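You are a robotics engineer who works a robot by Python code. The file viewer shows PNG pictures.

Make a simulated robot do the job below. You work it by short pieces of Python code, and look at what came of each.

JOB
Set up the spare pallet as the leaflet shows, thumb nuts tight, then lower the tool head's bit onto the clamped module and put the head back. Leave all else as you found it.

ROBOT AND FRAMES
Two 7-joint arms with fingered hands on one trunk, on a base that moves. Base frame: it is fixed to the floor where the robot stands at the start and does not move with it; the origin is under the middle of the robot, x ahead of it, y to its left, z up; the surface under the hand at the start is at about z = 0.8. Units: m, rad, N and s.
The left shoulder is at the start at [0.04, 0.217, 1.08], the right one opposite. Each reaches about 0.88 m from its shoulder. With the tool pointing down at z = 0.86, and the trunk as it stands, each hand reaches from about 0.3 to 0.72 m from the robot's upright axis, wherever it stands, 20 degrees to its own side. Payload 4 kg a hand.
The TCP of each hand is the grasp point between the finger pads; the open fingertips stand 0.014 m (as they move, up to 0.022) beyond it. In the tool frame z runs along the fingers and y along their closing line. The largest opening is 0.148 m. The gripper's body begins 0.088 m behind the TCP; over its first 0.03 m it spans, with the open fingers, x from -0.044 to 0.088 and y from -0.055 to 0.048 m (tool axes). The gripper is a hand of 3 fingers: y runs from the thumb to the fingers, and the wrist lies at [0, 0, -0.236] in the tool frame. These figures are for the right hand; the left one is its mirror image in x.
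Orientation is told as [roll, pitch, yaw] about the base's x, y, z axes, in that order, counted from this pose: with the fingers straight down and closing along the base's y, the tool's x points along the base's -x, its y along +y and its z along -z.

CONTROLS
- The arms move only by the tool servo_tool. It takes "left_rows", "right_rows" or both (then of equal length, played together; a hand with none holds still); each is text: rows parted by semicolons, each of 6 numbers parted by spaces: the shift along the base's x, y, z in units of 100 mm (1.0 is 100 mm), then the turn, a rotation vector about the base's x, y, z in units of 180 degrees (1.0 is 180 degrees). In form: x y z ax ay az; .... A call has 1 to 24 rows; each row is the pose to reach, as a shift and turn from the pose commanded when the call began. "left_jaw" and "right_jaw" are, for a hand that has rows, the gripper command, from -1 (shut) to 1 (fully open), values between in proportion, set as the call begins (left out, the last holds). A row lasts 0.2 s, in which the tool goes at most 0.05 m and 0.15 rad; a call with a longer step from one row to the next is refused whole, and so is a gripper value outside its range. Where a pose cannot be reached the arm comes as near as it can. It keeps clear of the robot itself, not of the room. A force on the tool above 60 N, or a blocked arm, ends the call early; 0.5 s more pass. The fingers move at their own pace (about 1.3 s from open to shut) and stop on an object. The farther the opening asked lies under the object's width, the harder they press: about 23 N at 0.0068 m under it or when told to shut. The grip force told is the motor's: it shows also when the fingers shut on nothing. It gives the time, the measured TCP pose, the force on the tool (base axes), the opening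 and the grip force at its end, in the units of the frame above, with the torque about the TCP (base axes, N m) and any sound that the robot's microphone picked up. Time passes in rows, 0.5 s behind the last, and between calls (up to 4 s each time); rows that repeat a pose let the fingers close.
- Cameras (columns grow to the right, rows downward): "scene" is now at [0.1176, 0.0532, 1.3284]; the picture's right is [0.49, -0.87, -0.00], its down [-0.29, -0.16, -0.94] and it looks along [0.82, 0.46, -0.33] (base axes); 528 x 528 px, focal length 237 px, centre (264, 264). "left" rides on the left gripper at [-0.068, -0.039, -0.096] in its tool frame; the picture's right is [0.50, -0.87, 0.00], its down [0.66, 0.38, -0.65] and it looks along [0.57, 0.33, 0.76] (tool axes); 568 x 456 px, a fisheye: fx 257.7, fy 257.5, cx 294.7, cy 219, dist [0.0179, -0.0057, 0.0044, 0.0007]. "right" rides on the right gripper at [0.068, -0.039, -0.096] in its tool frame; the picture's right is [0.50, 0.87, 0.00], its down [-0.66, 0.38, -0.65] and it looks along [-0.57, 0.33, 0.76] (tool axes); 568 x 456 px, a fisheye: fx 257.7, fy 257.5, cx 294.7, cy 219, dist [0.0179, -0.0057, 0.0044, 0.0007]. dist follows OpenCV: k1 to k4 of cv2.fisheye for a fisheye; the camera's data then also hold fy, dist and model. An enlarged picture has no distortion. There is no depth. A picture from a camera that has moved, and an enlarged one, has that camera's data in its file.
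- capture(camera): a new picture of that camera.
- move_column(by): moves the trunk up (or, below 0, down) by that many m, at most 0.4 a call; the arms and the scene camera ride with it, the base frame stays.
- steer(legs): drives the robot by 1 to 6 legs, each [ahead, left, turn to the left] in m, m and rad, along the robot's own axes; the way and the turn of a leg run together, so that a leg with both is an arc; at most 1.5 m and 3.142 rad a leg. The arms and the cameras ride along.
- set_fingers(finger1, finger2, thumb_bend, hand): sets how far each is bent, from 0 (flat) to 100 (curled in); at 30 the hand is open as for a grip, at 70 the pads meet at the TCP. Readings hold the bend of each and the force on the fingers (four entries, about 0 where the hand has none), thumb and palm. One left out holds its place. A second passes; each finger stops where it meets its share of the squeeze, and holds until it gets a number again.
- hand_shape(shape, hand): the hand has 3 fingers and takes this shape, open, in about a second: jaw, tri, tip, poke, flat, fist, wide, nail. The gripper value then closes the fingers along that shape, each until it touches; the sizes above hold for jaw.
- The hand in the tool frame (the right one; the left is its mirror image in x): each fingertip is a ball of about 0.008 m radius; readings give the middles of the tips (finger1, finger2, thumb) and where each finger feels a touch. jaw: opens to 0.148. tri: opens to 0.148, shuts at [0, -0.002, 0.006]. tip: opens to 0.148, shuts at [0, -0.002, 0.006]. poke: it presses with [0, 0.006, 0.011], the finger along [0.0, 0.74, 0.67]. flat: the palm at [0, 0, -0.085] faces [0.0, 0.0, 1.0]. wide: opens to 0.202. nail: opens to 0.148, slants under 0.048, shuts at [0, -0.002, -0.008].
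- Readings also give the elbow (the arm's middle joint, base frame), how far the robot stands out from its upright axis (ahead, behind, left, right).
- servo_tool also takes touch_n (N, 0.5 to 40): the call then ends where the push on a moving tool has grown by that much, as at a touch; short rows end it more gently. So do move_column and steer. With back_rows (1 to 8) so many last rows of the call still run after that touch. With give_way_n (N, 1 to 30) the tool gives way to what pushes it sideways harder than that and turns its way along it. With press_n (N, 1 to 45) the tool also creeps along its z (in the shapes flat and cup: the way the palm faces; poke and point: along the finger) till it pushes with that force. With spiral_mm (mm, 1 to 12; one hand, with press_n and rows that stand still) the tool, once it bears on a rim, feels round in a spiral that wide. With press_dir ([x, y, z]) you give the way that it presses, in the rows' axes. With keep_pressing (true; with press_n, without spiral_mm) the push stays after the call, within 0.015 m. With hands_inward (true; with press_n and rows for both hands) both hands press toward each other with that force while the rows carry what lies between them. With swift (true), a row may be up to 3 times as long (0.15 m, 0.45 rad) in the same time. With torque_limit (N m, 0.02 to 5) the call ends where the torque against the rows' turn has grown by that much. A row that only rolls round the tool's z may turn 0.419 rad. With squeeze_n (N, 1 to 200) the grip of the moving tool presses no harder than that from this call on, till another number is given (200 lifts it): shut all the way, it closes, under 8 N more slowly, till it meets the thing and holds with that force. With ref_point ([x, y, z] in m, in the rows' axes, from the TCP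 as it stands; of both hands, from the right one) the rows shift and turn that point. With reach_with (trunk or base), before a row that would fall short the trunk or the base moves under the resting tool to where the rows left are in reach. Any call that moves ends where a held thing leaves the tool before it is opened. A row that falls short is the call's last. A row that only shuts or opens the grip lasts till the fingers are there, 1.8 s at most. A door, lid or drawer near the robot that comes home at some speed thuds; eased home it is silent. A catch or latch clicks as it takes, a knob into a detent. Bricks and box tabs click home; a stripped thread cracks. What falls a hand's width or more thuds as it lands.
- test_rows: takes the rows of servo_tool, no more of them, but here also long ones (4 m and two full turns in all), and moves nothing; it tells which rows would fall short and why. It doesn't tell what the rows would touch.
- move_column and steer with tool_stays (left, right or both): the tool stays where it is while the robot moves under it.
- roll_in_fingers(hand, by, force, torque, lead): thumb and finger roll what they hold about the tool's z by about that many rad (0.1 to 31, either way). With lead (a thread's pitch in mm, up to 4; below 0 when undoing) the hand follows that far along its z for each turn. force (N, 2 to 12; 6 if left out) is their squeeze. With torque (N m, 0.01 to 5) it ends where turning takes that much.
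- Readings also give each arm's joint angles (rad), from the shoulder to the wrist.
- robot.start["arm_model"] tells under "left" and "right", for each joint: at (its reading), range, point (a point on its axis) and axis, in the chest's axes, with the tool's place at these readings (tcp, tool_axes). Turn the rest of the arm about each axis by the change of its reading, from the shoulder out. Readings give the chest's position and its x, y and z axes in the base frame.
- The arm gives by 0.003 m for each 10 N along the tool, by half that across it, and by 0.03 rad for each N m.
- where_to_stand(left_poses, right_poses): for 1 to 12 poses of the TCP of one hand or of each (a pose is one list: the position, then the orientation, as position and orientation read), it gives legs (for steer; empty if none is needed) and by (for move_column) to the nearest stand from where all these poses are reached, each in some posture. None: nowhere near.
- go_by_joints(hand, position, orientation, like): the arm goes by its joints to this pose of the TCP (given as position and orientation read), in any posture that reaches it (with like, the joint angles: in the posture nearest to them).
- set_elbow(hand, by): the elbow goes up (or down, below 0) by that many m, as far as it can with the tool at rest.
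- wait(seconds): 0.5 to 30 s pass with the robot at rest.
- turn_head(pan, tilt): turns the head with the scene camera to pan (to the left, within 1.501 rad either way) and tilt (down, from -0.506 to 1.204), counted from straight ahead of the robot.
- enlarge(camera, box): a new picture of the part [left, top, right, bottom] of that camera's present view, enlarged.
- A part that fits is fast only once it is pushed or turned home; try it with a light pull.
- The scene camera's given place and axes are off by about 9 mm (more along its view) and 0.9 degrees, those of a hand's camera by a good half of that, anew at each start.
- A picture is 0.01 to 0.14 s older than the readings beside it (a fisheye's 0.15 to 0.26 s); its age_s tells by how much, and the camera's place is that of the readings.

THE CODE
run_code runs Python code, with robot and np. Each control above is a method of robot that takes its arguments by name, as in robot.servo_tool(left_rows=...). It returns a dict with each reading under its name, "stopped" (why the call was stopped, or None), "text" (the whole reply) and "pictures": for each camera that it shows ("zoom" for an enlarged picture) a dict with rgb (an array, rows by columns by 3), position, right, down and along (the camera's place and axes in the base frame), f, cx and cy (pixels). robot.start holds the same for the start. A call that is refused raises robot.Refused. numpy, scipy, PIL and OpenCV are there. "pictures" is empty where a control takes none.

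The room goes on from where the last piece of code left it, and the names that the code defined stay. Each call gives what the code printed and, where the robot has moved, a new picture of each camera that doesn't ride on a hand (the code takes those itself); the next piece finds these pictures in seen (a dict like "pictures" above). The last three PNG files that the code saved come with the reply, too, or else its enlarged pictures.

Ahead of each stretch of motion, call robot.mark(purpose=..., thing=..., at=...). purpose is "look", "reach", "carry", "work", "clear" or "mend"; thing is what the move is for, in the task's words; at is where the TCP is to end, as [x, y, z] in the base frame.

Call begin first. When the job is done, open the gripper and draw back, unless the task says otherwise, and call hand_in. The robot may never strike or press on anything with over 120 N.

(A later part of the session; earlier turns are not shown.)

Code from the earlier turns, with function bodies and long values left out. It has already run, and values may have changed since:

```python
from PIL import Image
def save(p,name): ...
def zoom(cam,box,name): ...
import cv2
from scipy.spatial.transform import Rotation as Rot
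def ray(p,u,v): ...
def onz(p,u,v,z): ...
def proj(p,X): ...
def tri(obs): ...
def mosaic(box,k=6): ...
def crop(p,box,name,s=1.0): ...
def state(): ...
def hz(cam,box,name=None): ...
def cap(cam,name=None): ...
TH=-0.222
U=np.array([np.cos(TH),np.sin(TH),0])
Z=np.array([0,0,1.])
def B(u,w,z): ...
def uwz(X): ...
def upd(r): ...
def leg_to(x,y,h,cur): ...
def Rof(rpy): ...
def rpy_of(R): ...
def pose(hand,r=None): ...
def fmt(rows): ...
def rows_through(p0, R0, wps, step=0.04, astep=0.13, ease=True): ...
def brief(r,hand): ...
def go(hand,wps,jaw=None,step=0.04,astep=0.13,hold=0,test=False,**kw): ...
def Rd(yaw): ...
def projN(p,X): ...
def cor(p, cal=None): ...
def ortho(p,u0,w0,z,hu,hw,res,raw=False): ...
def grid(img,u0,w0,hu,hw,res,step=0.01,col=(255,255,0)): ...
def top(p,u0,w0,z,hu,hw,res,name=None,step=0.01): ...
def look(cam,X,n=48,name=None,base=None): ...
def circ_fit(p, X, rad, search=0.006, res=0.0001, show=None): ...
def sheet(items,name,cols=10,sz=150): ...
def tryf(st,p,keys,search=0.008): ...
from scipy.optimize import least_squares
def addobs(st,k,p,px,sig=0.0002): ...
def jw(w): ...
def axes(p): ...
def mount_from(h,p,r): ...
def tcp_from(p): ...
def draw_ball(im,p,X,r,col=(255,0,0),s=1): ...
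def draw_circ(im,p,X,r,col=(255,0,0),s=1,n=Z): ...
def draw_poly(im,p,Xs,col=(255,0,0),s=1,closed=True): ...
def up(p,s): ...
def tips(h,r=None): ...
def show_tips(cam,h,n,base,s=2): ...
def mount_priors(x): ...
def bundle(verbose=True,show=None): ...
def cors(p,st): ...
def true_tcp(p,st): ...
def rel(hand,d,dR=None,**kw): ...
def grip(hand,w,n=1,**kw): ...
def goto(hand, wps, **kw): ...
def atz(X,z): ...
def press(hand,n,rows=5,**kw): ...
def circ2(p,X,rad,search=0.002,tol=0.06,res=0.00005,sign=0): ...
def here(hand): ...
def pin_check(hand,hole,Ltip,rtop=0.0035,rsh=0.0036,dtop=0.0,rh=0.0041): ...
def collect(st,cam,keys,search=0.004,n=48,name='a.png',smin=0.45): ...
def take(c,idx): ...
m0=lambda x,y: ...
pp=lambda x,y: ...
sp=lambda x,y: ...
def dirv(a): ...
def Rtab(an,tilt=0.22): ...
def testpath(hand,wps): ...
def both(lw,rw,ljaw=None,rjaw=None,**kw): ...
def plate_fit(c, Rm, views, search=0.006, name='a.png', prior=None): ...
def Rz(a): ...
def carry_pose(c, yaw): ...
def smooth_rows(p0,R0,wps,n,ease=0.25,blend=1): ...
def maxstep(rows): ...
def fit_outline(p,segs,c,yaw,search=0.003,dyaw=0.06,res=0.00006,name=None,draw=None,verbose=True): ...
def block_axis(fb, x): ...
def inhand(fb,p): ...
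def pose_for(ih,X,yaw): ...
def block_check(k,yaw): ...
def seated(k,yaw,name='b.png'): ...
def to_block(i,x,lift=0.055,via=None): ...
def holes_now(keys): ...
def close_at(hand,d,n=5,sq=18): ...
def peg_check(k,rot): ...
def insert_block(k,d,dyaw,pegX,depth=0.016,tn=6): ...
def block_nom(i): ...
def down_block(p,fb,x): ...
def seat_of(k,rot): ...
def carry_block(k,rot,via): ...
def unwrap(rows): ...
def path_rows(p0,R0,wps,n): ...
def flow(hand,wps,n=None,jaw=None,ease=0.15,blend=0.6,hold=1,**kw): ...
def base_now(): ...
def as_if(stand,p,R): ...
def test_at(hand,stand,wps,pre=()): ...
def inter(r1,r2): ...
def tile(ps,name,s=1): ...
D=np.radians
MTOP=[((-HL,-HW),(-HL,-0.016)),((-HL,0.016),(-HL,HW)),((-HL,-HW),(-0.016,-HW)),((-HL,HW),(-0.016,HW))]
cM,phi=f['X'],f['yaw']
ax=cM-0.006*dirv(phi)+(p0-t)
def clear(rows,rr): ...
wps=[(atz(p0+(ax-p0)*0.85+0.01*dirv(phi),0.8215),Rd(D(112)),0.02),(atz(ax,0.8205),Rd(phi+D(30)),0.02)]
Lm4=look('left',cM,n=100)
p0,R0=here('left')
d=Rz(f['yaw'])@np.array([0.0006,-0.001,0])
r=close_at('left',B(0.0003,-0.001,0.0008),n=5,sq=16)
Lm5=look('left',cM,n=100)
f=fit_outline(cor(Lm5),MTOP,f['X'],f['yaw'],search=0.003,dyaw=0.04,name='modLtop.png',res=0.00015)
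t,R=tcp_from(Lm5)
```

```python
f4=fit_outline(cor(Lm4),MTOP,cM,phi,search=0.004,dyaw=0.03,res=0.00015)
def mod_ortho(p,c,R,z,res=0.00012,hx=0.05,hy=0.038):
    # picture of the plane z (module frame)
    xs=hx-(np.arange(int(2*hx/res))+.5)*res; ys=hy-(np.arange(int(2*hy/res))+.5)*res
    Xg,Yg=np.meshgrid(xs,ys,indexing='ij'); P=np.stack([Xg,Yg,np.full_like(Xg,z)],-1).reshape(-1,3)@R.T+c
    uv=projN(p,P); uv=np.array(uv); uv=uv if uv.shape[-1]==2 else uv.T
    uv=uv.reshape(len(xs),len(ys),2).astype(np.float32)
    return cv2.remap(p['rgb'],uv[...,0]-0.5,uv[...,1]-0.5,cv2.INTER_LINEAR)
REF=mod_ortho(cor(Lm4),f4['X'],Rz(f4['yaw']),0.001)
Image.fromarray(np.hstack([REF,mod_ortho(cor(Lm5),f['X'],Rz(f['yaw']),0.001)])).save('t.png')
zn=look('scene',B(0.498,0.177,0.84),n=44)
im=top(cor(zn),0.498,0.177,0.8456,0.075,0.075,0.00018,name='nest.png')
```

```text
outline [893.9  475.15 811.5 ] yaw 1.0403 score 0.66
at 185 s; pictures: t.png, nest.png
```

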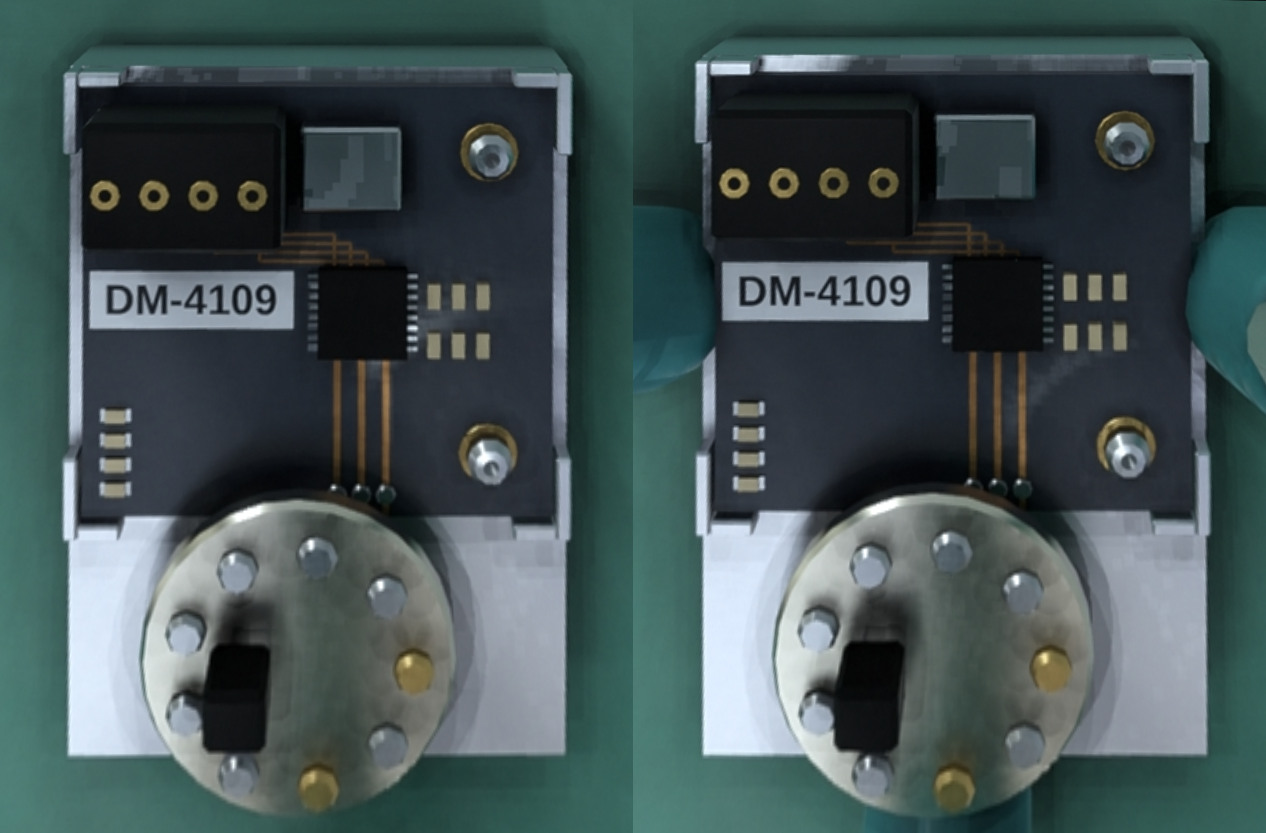

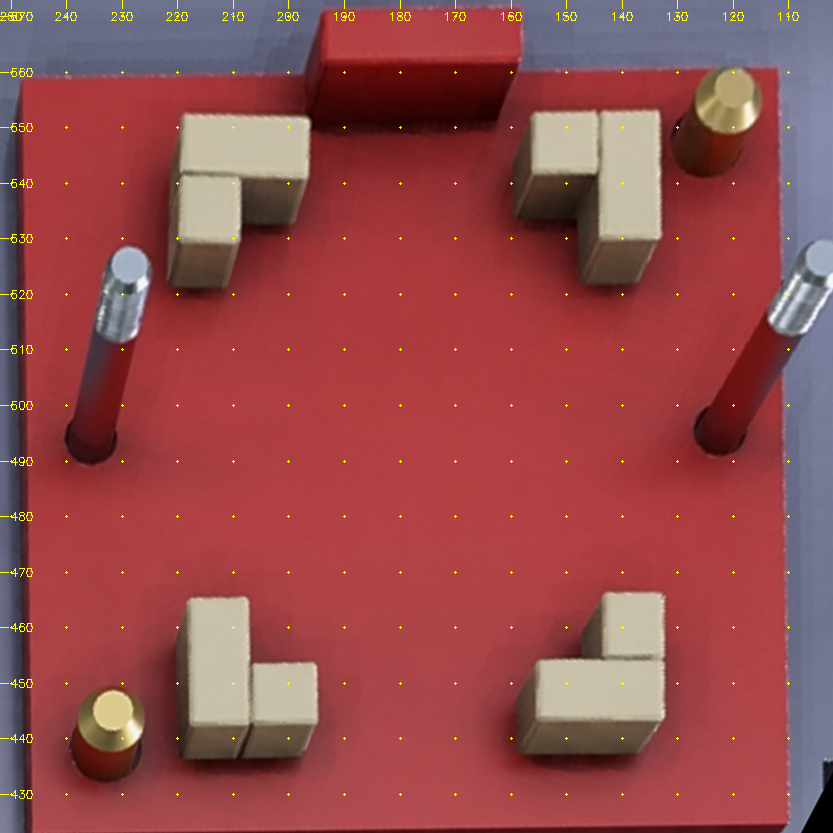

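```python
g0=cv2.cvtColor(REF,cv2.COLOR_RGB2GRAY); mask=np.zeros_like(g0); mask[225:510,85:500]=255; mask[225:255,85:290]=0; mask[255:365,305:420]=0; mask[410:510,440:530]=0; mask[480:520,150:450]=0
kp=cv2.goodFeaturesToTrack(g0,60,0.03,8,mask=mask)[:,0]
kp=np.vstack([kp,[[69,754],[565,754],[489,152],[488,452]]]).astype(np.float32); kz=np.array([0.001]*(len(kp)-4)+[0,0,0.001,0.001])
def mod_pose(p,c,R,name=None):
    res_=0.00012
    cam4=Rz(f4['yaw']).T@(cor(Lm4)['position']-f4['X'])
    P=np.stack([0.05-(kp[:,1]+.5)*res_,0.038-(kp[:,0]+.5)*res_,np.full(len(kp),0.001)],1); P=cam4+(P-cam4)*((kz-cam4[2])/(0.001-cam4[2]))[:,None]
    for it in range(3):
        im=mod_ortho(p,c,R,0.001); g=cv2.cvtColor(im,cv2.COLOR_RGB2GRAY)
        def nm(a):
            a=a.astype(np.float32); a=np.log(a+15); a=a-cv2.GaussianBlur(a,(0,0),15); return np.clip(128+a*70,0,255).astype(np.uint8)
        q,s,e=cv2.calcOpticalFlowPyrLK(nm(g0),nm(g),kp,None,winSize=(25,25),maxLevel=3)
        Q=np.stack([0.05-(q[:,1]+.5)*res_,0.038-(q[:,0]+.5)*res_,np.full(len(kp),0.001)],1)@R.T+c; uv=projN(p,Q); ok=s[:,0]>0
        wt=np.where(kz==0,3,1)[ok,None]
        def fn(x): return ((projN(p,P[ok]@(Rot.from_rotvec(x[3:]).as_matrix()@R).T+c+x[:3])-uv[ok])*wt).ravel()
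        o=least_squares(fn,np.zeros(6),loss='soft_l1',f_scale=0.5,x_scale=[1e-3]*3+[0.02]*3); c=c+o.x[:3]; R=Rot.from_rotvec(o.x[3:]).as_matrix()@R
    print('module',(uwz(c)*1e3).round(1),'rot',Rot.from_matrix(Rz(0).T@R).as_euler('xyz').round(4),'med res',np.median(np.abs(o.fun)).round(2))
    if name: Image.fromarray(np.hstack([REF,mod_ortho(p,c,R,0.001)])).save(name)
    return c,R
c5,R5=mod_pose(cor(Lm5),f['X'],Rz(f['yaw']))
t,R=tcp_from(Lm5); IH=(R.T@(c5-t),R.T@R5); print(IH[0])
NEST=B(0.4977,0.1763,0.8344+0.0105); RN=Rz(0.008)
def hand_for(c,Rm,ih): Rh=Rm@ih[1].T; return c-Rh@ih[0],Rh
tN,RhN=hand_for(NEST,RN,IH); print(uwz(tN),rpy_of(RhN)-[0,0,TH])
p0,R0=here('left')
wps=[(p0+B(-0.003,0,0.03),None,0.022),(B(0.80,0.485,0.89),Rd(D(80))),(B(0.63,0.44,0.92),Rd(D(58))),(atz(tN,0.925)+B(0.012,0.03,0),Rd(D(32))),(atz(tN,0.905),RhN,0.025)]
testpath('left',[(w[0],R0 if w[1] is None else w[1]) for w in wps]+[(tN,RhN)])
```

```text
module [895.9 480.9 812.8] rot [-0.0075  0.008   1.062 ] med res 0.07
[-0.0095 -0.0056  0.0028]
[0.4866 0.1765 0.8476] [-0.0021 -0.0124  0.5088]
every row is in reach
left fingertips at the last pose, as now bent (base frame): [[0.542, 0.096, 0.843], [0.476, 0.074, 0.842], [0.526, 0.024, 0.842]]
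at 185 s; pictures: scene
```

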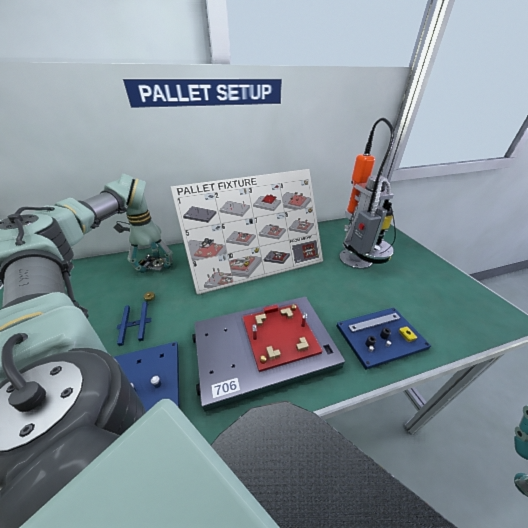

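```python
robot.mark(purpose='carry',thing='module',at=[float(x) for x in tN])
r=flow('left',[(p0+B(-0.004,0,0.022),None,0.009)],hold=1)
print(r['left_fingertips'])
t,R=here('left'); Lm6=look('left',t+R@IH[0],n=100); t,R=tcp_from(Lm6)
c6,R6=mod_pose(cor(Lm6),t+R@IH[0],R@IH[1],'t.png'); IH=(R.T@(c6-t),R.T@R6); print(IH[0])
```

```text
t 186.0 stop: None | left uwz [0.8869 0.4718 0.8377] rpy [-0.004, -0.001, 1.341] F [0.0, 0.6, -1.5] M [0.0, 0.0, 0.0] w 0.067 g 16.4 ff [13.7, 10.9, 0.0, 0.0, 14.4, 0.1]
    ["left joints allow a turn about the tool's z of: [2.793, -2.967]"]
   rows 3 cam-tcp [887.1 470.9 837.4] aim [885.7 471.5 837.7]
[[-0.0345, 0.0204, 0.0048], [0.0343, 0.0201, 0.0045], [-0.0001, -0.0422, 0.0062]]
module [893.3 479.8 834.1] rot [-0.0072  0.0146  1.0554] med res 0.07
[-0.0098 -0.0059  0.0029]
at 186 s; pictures: scene, t.png
```

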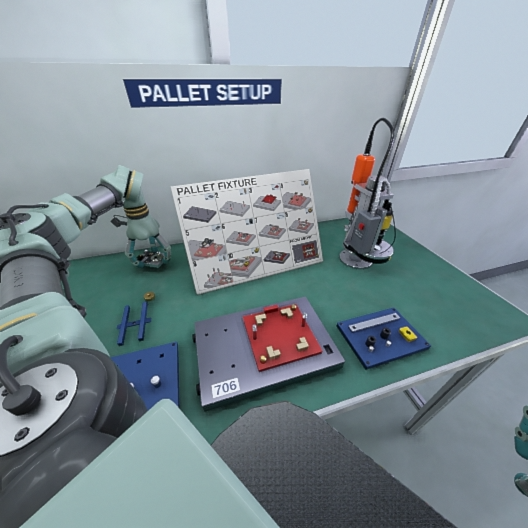

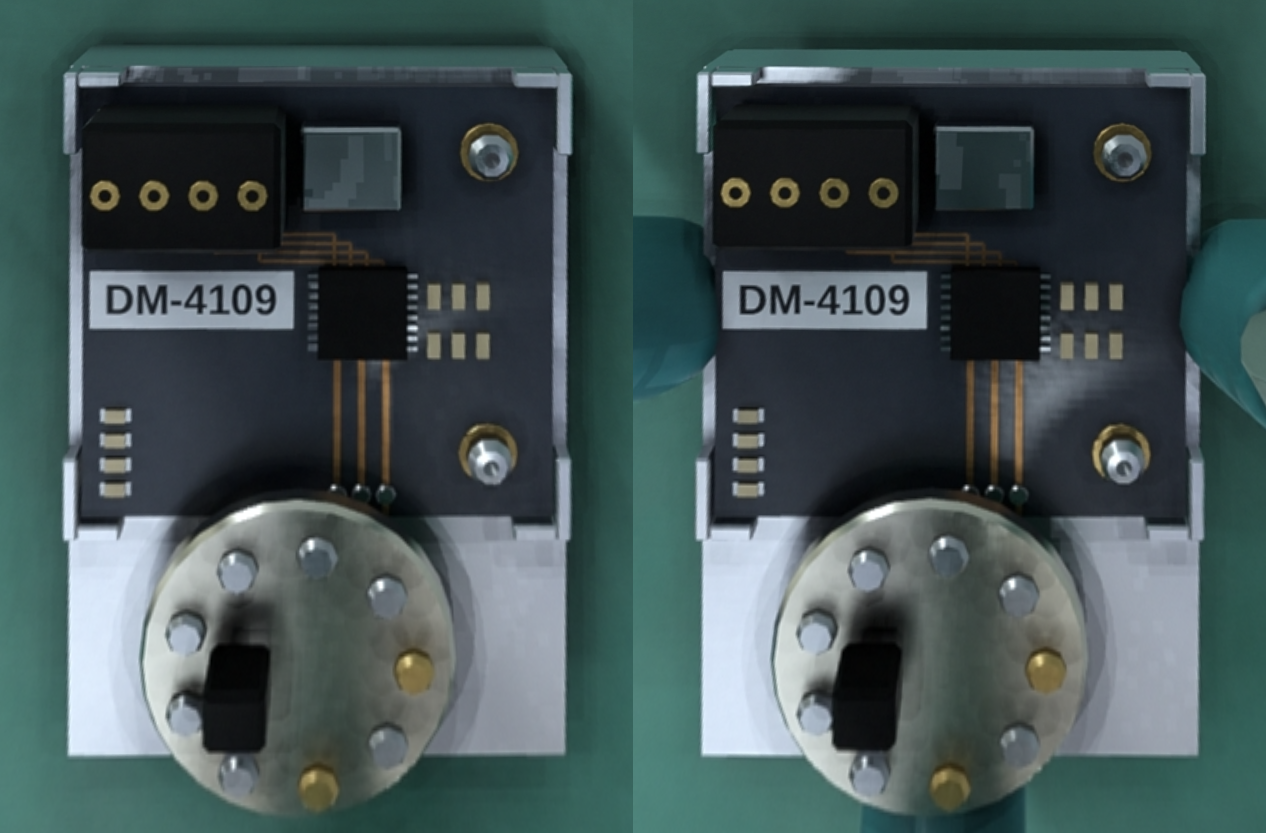

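```python
tN,RhN=hand_for(NEST,RN,IH); print(uwz(tN),rpy_of(RhN)-[0,0,TH])
wps=[(B(0.81,0.485,0.885),Rd(D(80))),(B(0.63,0.44,0.92),Rd(D(58))),(atz(tN,0.922)+B(0.012,0.03,0),Rd(D(32))),(atz(tN,0.903)-0.002*U,RhN,0.025)]
r=flow('left',wps,ease=0.2)
print(r['left_fingertips'])
t,R=here('left'); Lm7=look('left',t+R@IH[0],n=100); t,R=tcp_from(Lm7)
c7,R7=mod_pose(cor(Lm7),t+R@IH[0],R@IH[1]); IH=(R.T@(c7-t),R.T@R7); print(IH[0])
pl=cap('left','now_left.png')
Ln=look('left',B(0.52,0.177,0.8456),n=130)
im=top(cor(Ln),0.52,0.177,0.8456,0.06,0.08,0.00018,name='nest.png')
zs=look('scene',B(0.49,0.177,0.87),n=50,name='modS.png')
```

```text
[0.4862 0.1766 0.8476] [-0.0052 -0.0151  0.5167]
t 190.2 stop: None | left uwz [0.4849 0.1785 0.9033] rpy [-0.007, -0.01, 0.301] F [0.2, 0.0, -1.2] M [0.0, 0.05, 0.01] w 0.0675 g 15.8 ff [13.9, 8.2, 0.0, 0.1, 15.5, 0.0]
    ["left joints allow a turn about the tool's z of: [3.665, -2.793]"]
   rows 15 cam-tcp [484.9 177.8 903.3] aim [484.2 176.6 903. ]
[[-0.0353, 0.019, 0.0049], [0.0341, 0.0175, 0.0044], [-0.0006, -0.0429, 0.006]]
module [497.8 175.2 900.6] rot [-0.0047  0.0013  0.013 ] med res 0.1
[-0.0103 -0.0079  0.0029]
at 190 s; pictures: scene, now_left.png, nest.png, modS.png
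```

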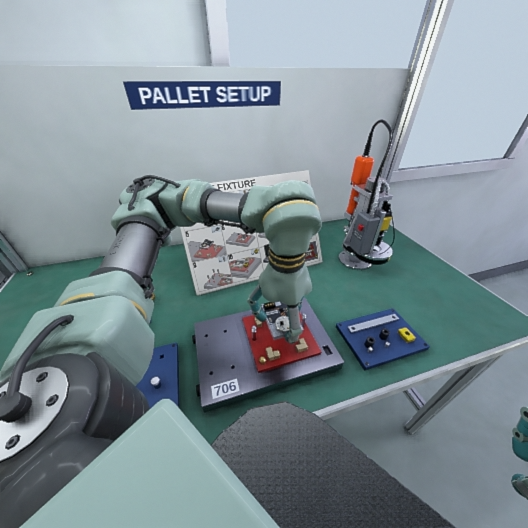

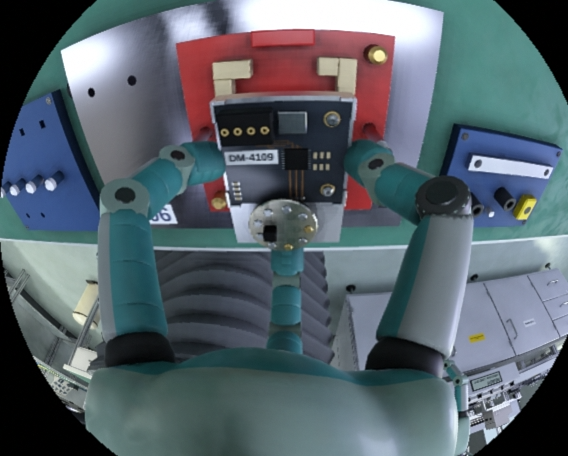

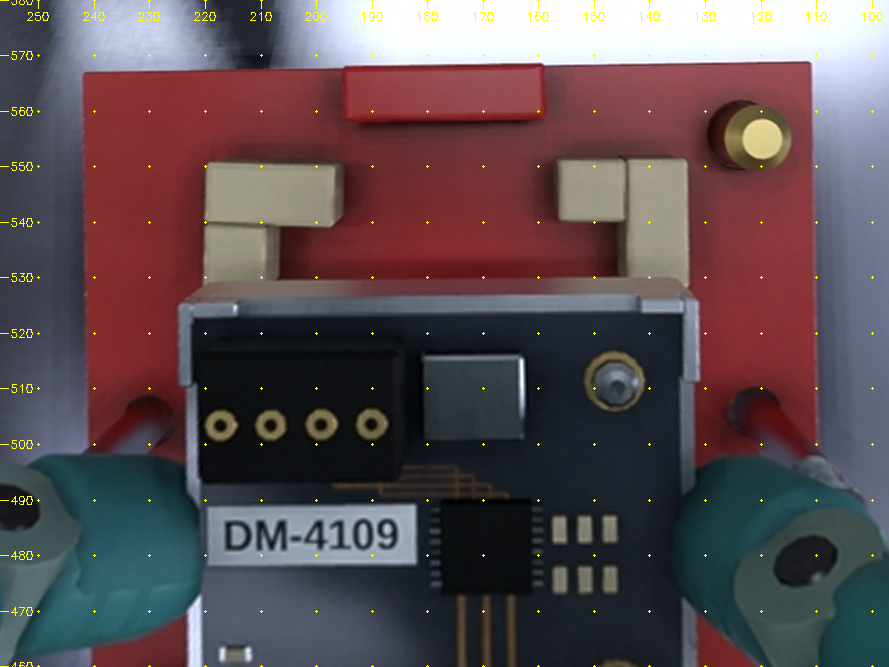

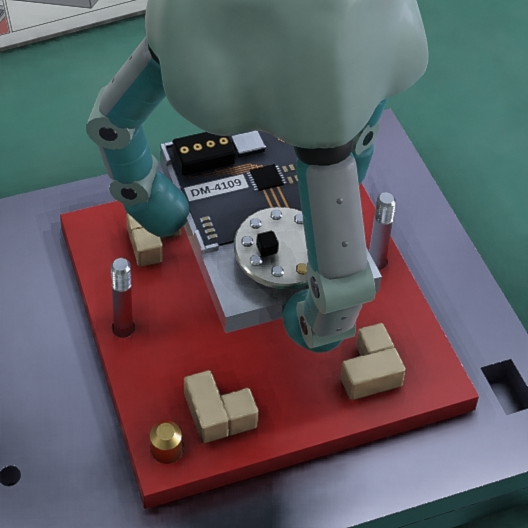

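```python
Lw=hz('left',[90,60,480,300],'t.png')
t,R=tcp_from(Lw); print(uwz(t),uwz(cor(Lw)['position']))
ims=[]
for zz in [0.003,0.010]:
    im=ortho(Lw,0.51,0.178,t[2]+zz,0.035,0.085,0.00014)
    for (u,w) in [(0.499+0.001,0.2344-0.0012),(0.5003+0.001,0.1189-0.0012)]:
        cv2.circle(im,(int((0.178+0.085-w)/0.00014),int((0.545-u)/0.00014)),int(0.004/0.00014),(255,255,0),2)
    ims.append(grid(im,0.51,0.178,0.035,0.085,0.00014,0.01))
Image.fromarray(np.vstack(ims)).save('nest.png')
```

```text
[0.4848 0.177  0.9033] [0.5638 0.1707 1.0062]
at 190 s; pictures: t.png, nest.png
```

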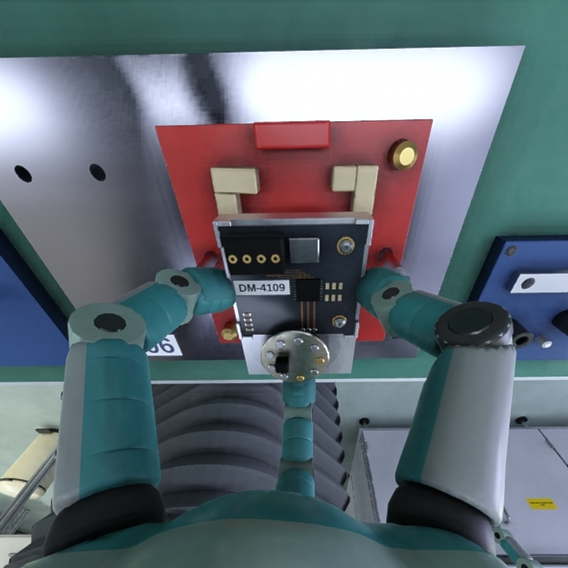

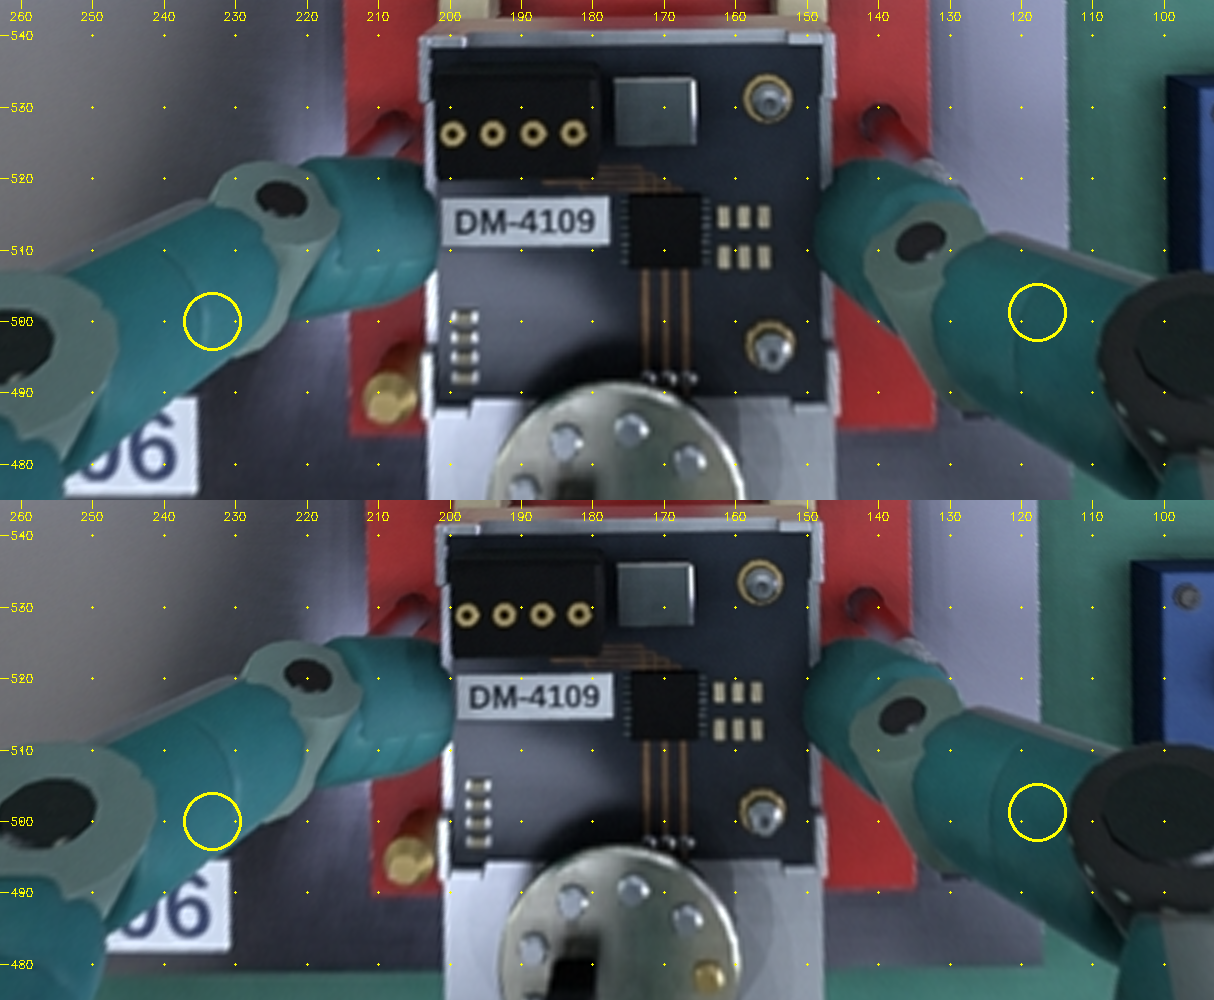

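```python
NH=B(0.4963,0.1764,0.8449)
tg,Rg=hand_for(NH,RN,IH); print(uwz(tg))
p0,R0=here('left'); t,R=tcp_from(Lm7); tg=tg+(p0-t)*[1,1,0]*0.5
r=goto('left',[(atz(tg+0.0015*U,0.893),Rg,0.010),(atz(tg+0.0012*U,0.865),Rg,0.014)],hold=1)
t,R=here('left'); Lm8=look('left',t+R@IH[0],n=100); t,R=tcp_from(Lm8)
c8,R8=mod_pose(cor(Lm8),t+R@IH[0],R@IH[1]); IH=(R.T@(c8-t),R.T@R8); print(IH[0],r['left_fingertips'])
Ln=look('left',B(0.535,0.177,0.8456),n=125)
im=top(cor(Ln),0.535,0.177,0.8456,0.025,0.055,0.0001,name='nest.png',step=0.005)
zs=look('scene',B(0.48,0.177,0.85),n=44,name='modS.png')
```

```text
[0.4834 0.1782 0.8476]
t 191.7 stop: None | left uwz [0.482  0.1782 0.8636] rpy [-0.001, -0.017, 0.291] F [-0.5, -0.8, -0.6] M [0.01, -0.01, -0.02] w 0.0676 g 16.3 ff [14.5, 7.2, 0.1, 0.1, 15.9, 0.0]
    ["left joints allow a turn about the tool's z of: [3.84, -2.793]"]
   cam-tcp [482.3 177.9 864.5] [-0.0009 -0.0161  0.5141] aim [484.6 178.6 865. ]
module [495.6 175.8 862.6] rot [0.0033 0.0006 0.0034] med res 0.09
[-0.0103 -0.008   0.0029] [[-0.0362, 0.0192, 0.0055], [0.0341, 0.0175, 0.0044], [0.0001, -0.043, 0.0051]]
at 192 s; pictures: scene, nest.png, modS.png
```

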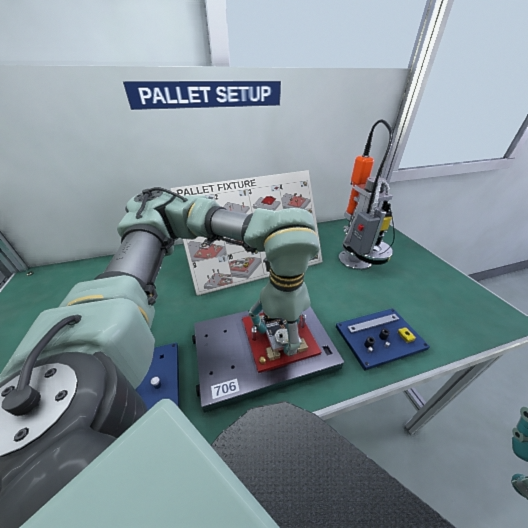

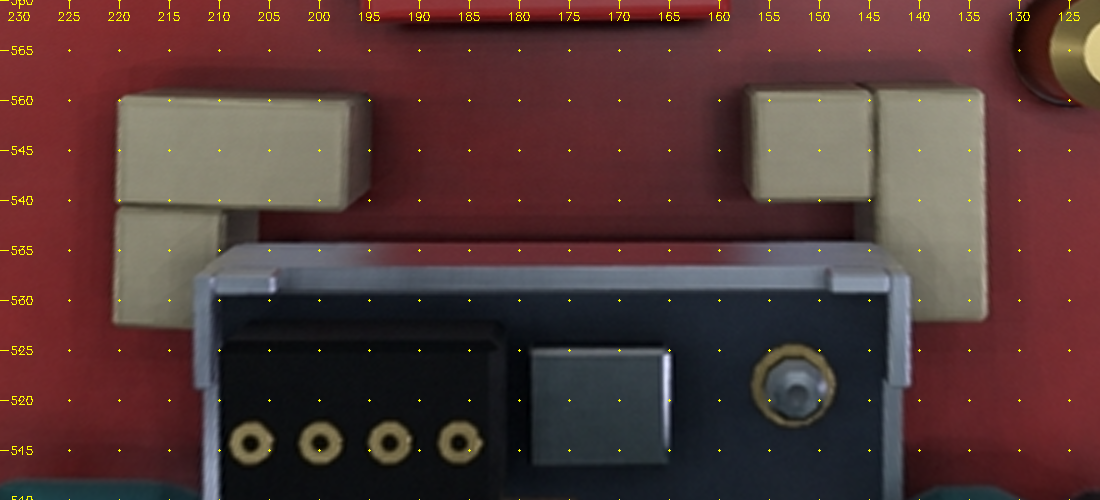

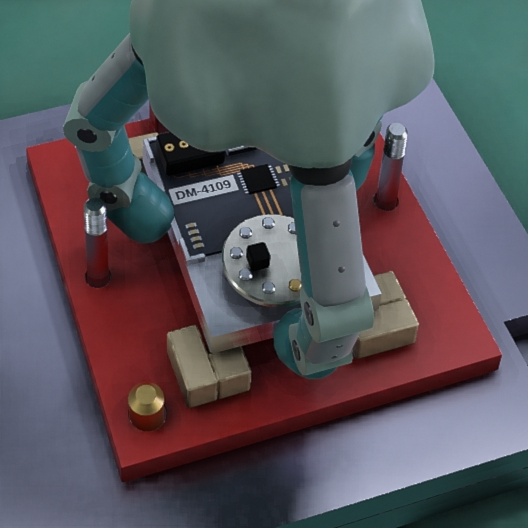

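```python
p0,R0=here('left'); dR=Rot.from_rotvec(Z*0.005).as_matrix()
tg=p0+B(0.0012,0.0009,0)
r=goto('left',[(atz(tg,0.8615),dR@R0,0.003),(atz(tg,0.8455),None,0.004)],touch_n=3)
t,R=here('left'); Lm9=look('left',t+R@IH[0],n=100); t,R=tcp_from(Lm9)
c9,R9_=mod_pose(cor(Lm9),t+R@IH[0],R@IH[1])
Ln=look('left',B(0.535,0.177,0.8456),n=135)
im=top(cor(Ln),0.535,0.177,0.8456,0.025,0.055,0.0001,name='nest.png',step=0.005)
zs=look('scene',B(0.48,0.177,0.85),n=44,name='modS.png')
```

```text
t 192.9 stop: stopped in row 3 (left hand): the force on the tool changed by as much as was asked; the commanded pose now lies on the row's line, as far along as the tool got | left uwz [0.4832 0.1794 0.8642] rpy [-0.003, -0.017, 0.291] F [0.1, 0.3, 1.2] M [-0.04, 0.03, -0.01] w 0.0676 g 15.4 ff [14.6, 7.3, 0.1, 0.0, 16.2, 0.0]
    ["left joints allow a turn about the tool's z of: [3.84, -2.793]", "stopped in row 3 (left hand): the force on the tool changed by as much as was asked; the commanded pose now lies on the row's line, as far along as the tool got"]
   cam-tcp [483.5 178.4 864. ] [-0.0021 -0.0166  0.5141] aim [483.5 178.8 845.5]
module [496.6 175.7 861.3] rot [-0.0027  0.001   0.0023] med res 0.07
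at 193 s; pictures: scene, nest.png, modS.png
```

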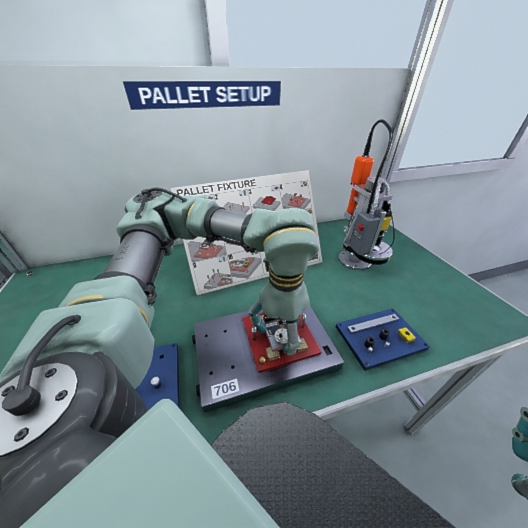

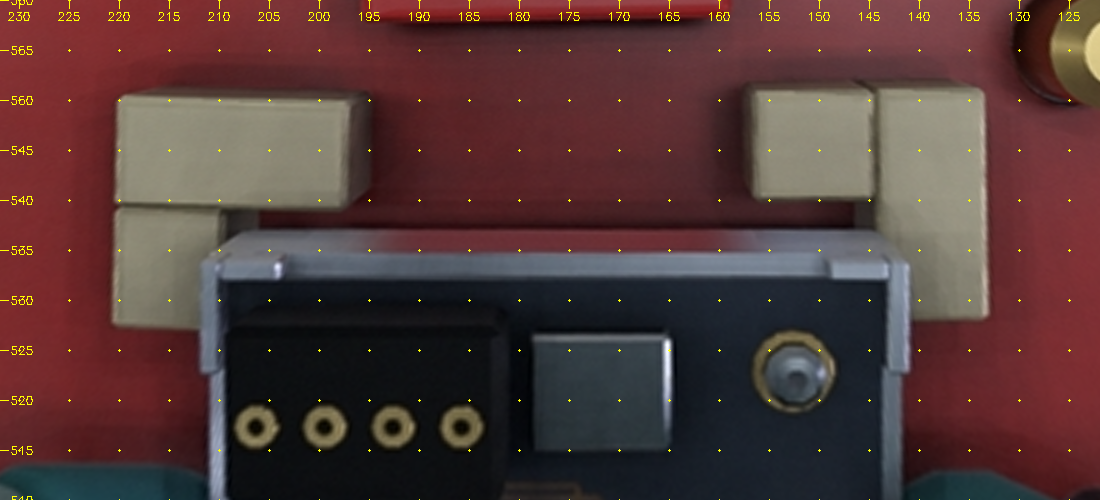

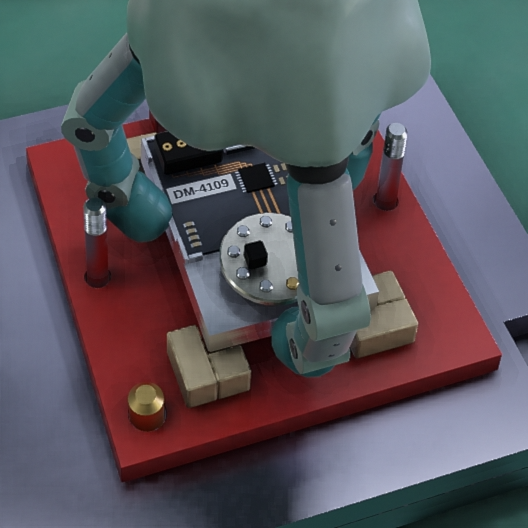

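```python
za=look('scene',B(0.456,0.205,0.85),n=16,name='a.png')
zb=look('scene',B(0.456,0.150,0.85),n=16,name='b.png')
zc=look('scene',B(0.515,0.22,0.86),n=20,name='c.png')
Image.fromarray(np.hstack([za['rgb'],zb['rgb'],zc['rgb']])).save('t.png')
print(r['left_mean force'] if 'left_mean force' in r else None, [l for l in r['text'].split('\n') if 'touch' in l])
print(uwz(cor(za)['position']))
```

```text
None ['left_touch: [[-0.0328, 0.0151, 0.0048], [0.0289, 0.0155, 0.0048], [-0.0022, -0.0389, 0.0044]]']
[0.1939 0.3006 1.2901]
at 193 s; pictures: b.png, c.png, t.png
```

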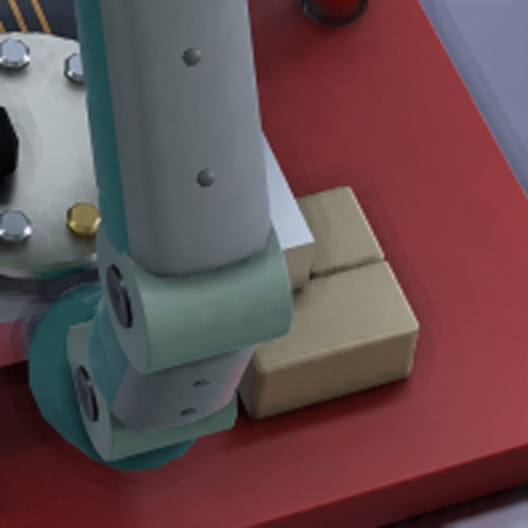

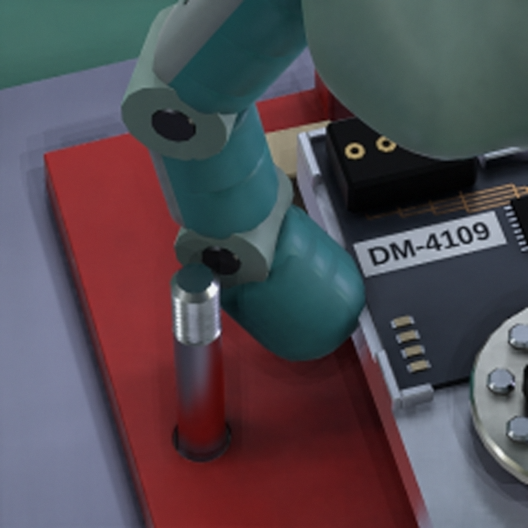

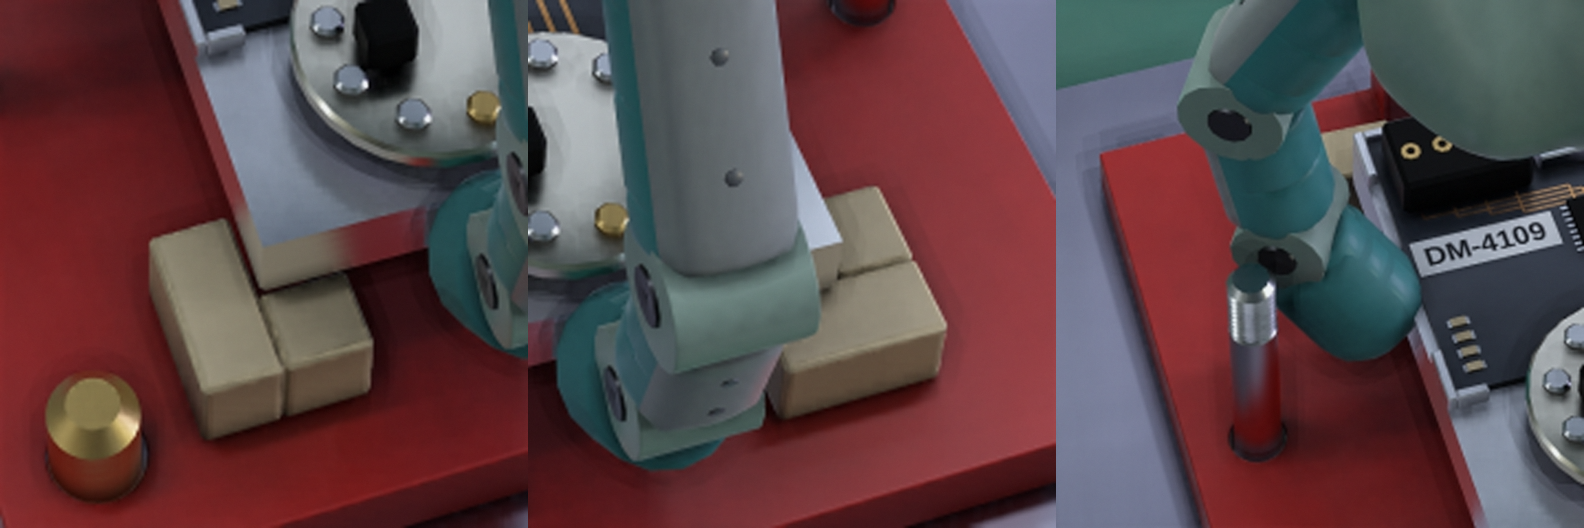

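```python
def oz(p,u,v,z): return (uwz(onz(cor(p),u,v,z))*1e3).round(1)
for z in [0.8456,0.848,0.851]:
    print(z,'bottom L',oz(za,260,290,z),'bottom R',oz(zb,309,283,z))
for z in [0.856,0.8585,0.8613]:
    print(z,'top L',oz(za,263,247,z),'top R',oz(zb,314,242,z))
print('block L inner',oz(za,259,297,0.8456),'far end',oz(za,228,219,0.8456),'R seam',oz(zb,312,276,0.8456),oz(zb,385,261,0.8456),'R far',oz(zb,300,198,0.8456),oz(zb,349,186,0.8456))
zn2=look('scene',B(0.456,0.177,0.85),n=26)
a=top(cor(zn2),0.456,0.177,0.8456,0.02,0.05,0.00008,step=0.005); b=top(cor(zn),0.456,0.177,0.8456,0.02,0.05,0.00008,step=0.005)
Image.fromarray(np.vstack([a,b])).save('t.png')
```

```text
0.8456 bottom L [454.3 206.6 845.6] bottom R [454.1 144.  845.6]
0.848 bottom L [452.9 207.1 848. ] bottom R [452.7 144.8 848. ]
0.851 bottom L [451.2 207.7 851. ] bottom R [450.9 145.9 851. ]
0.856 top L [453.9 206.6 856. ] top R [453.5 144.6 856. ]
0.8585 top L [452.4 207.1 858.5] top R [452.  145.5 858.5]
0.8613 top L [450.7 207.7 861.3] top R [450.3 146.5 861.3]
block L inner [453.4 207.  845.6] far end [465.3 207.5 845.6] R seam [455.  143.2 845.6] [454.3 132.9 845.6] R far [466.6 139.9 845.6] [466.4 132.8 845.6]
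at 193 s; pictures: t.png
```

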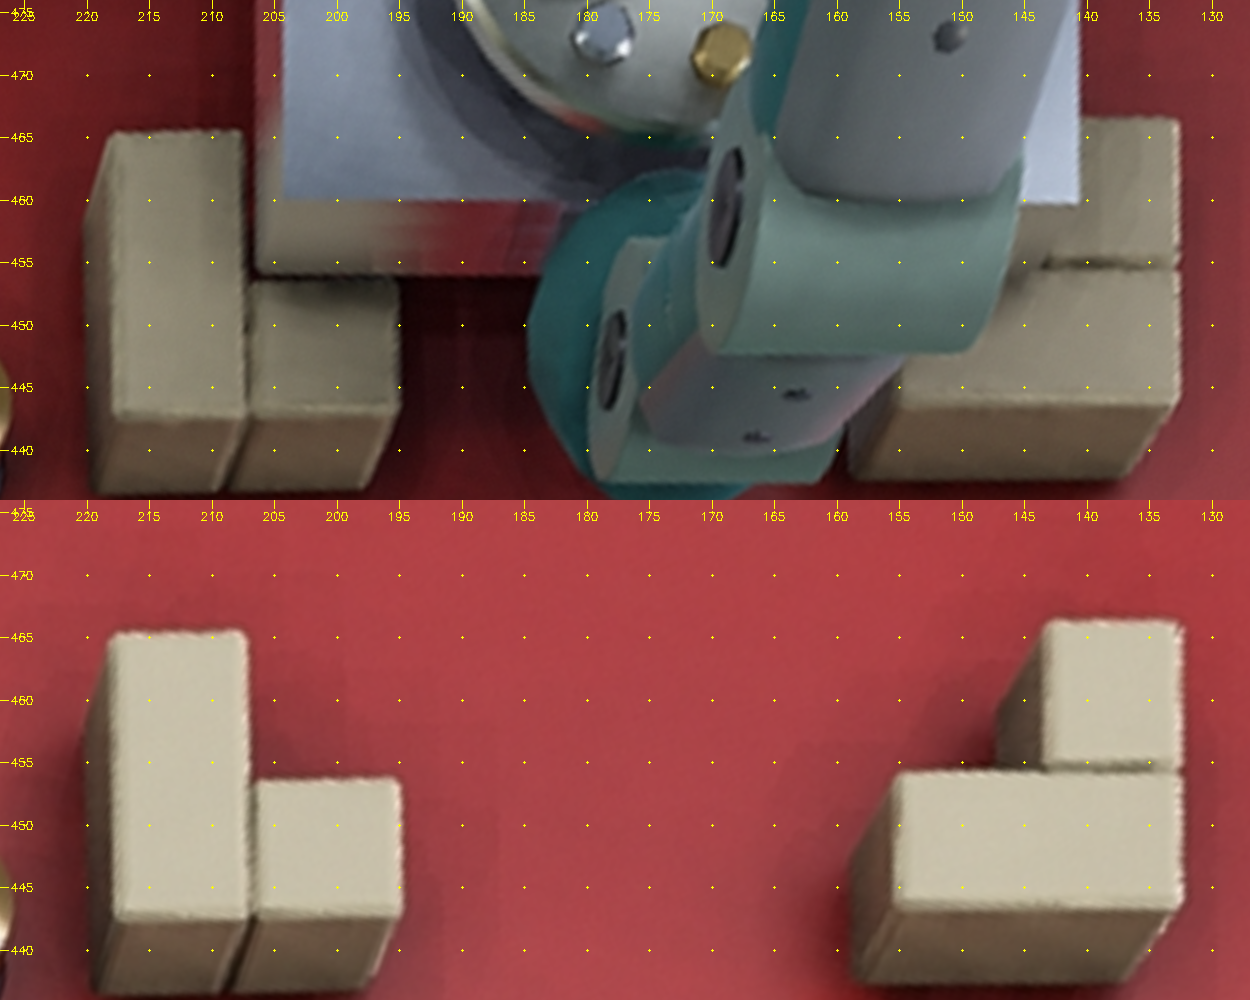

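```python
def rel_rows(steps):
    return fmt([list(B(*s[:3])*10)+[0,0,(s[3] if len(s)>3 else 0)/np.pi] for s in steps])
st_=[(0.0015,0.0003,0.0005,0.008),(0.0015,0.0003,-0.002,0.008)]+[(0.0015,0.0003,-z,0.008) for z in (0.005,0.008,0.011,0.014,0.016)]
r=upd(robot.servo_tool(left_rows=rel_rows(st_),touch_n=4)); brief(r,'left')
Ln=look('left',B(0.535,0.177,0.8456),n=145)
im=top(cor(Ln),0.535,0.177,0.8456,0.025,0.055,0.0001,name='nest.png',step=0.005)
zs=look('scene',B(0.48,0.177,0.85),n=40,name='modS.png')
```

```text
t 194.3 stop: stopped in row 5 (left hand): the force on the tool changed by as much as was asked; the commanded pose now lies on the row's line, as far along as the tool got | left uwz [0.4859 0.1799 0.8617] rpy [-0.006, -0.027, 0.3] F [-0.2, -0.4, 0.8] M [0.0, -0.12, -0.01] w 0.0677 g 15.9 ff [15.0, 6.2, 0.0, 0.0, 16.7, 0.0]
    ["left joints allow a turn about the tool's z of: [3.84, -2.793]", "stopped in row 5 (left hand): the force on the tool changed by as much as was asked; the commanded pose now lies on the row's line, as far along as the tool got"]
at 194 s; pictures: scene, nest.png, modS.png
```

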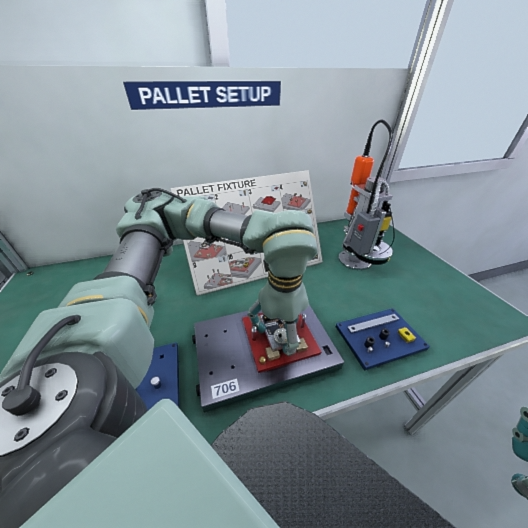

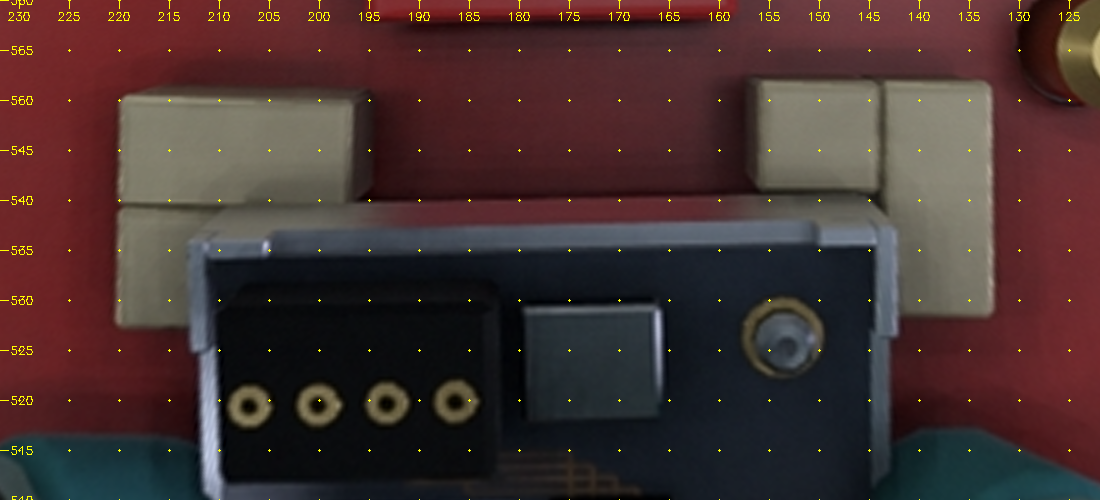

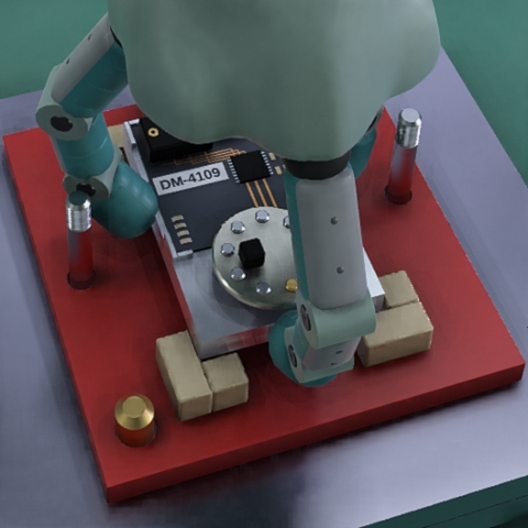

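```python
t,R=here('left'); Lm9=look('left',t+R@IH[0],n=100); t,R=tcp_from(Lm9)
c9,R9_=mod_pose(cor(Lm9),t+R@IH[0],R@IH[1]); print(R.T@(c9-t))
st_=[(-0.0011,0,0.0003,-0.002),(-0.0011,0,-0.001,-0.002)]+[(-0.0011,0,-z,-0.002) for z in (0.0035,0.006,0.0085,0.011,0.0135)]
r=upd(robot.servo_tool(left_rows=rel_rows(st_),touch_n=5)); brief(r,'left')
t,R=here('left'); Lm9=look('left',t+R@IH[0],n=100); t,R=tcp_from(Lm9)
c9,R9_=mod_pose(cor(Lm9),t+R@IH[0],R@IH[1]); print(R.T@(c9-t))
Ln=look('left',B(0.535,0.177,0.8456),n=145)
im=top(cor(Ln),0.535,0.177,0.8456,0.025,0.055,0.0001,name='nest.png',step=0.005)
zs=look('scene',B(0.48,0.177,0.85),n=40,name='modS.png')
```

```text
module [499.5 176.3 859.6] rot [ 0.0158 -0.0685  0.0203] med res 0.3
[-0.01   -0.0085  0.0026]
t 196.0 stop: stopped in row 5 (left hand): the force on the tool changed by as much as was asked; the commanded pose now lies on the row's line, as far along as the tool got | left uwz [0.4864 0.1803 0.8592] rpy [-0.004, -0.031, 0.3] F [-0.7, -0.1, 0.8] M [0.03, -0.16, 0.03] w 0.0675 g 15.8 ff [15.9, 6.4, 0.0, 0.0, 16.6, 0.1]
    ["left joints allow a turn about the tool's z of: [3.84, -2.793]", "stopped in row 5 (left hand): the force on the tool changed by as much as was asked; the commanded pose now lies on the row's line, as far along as the tool got"]
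module [498.6 176.7 856.6] rot [ 0.0232 -0.1158  0.0109] med res 0.14
[-0.0099 -0.0081  0.0033]
at 196 s; pictures: scene, nest.png, modS.png
```

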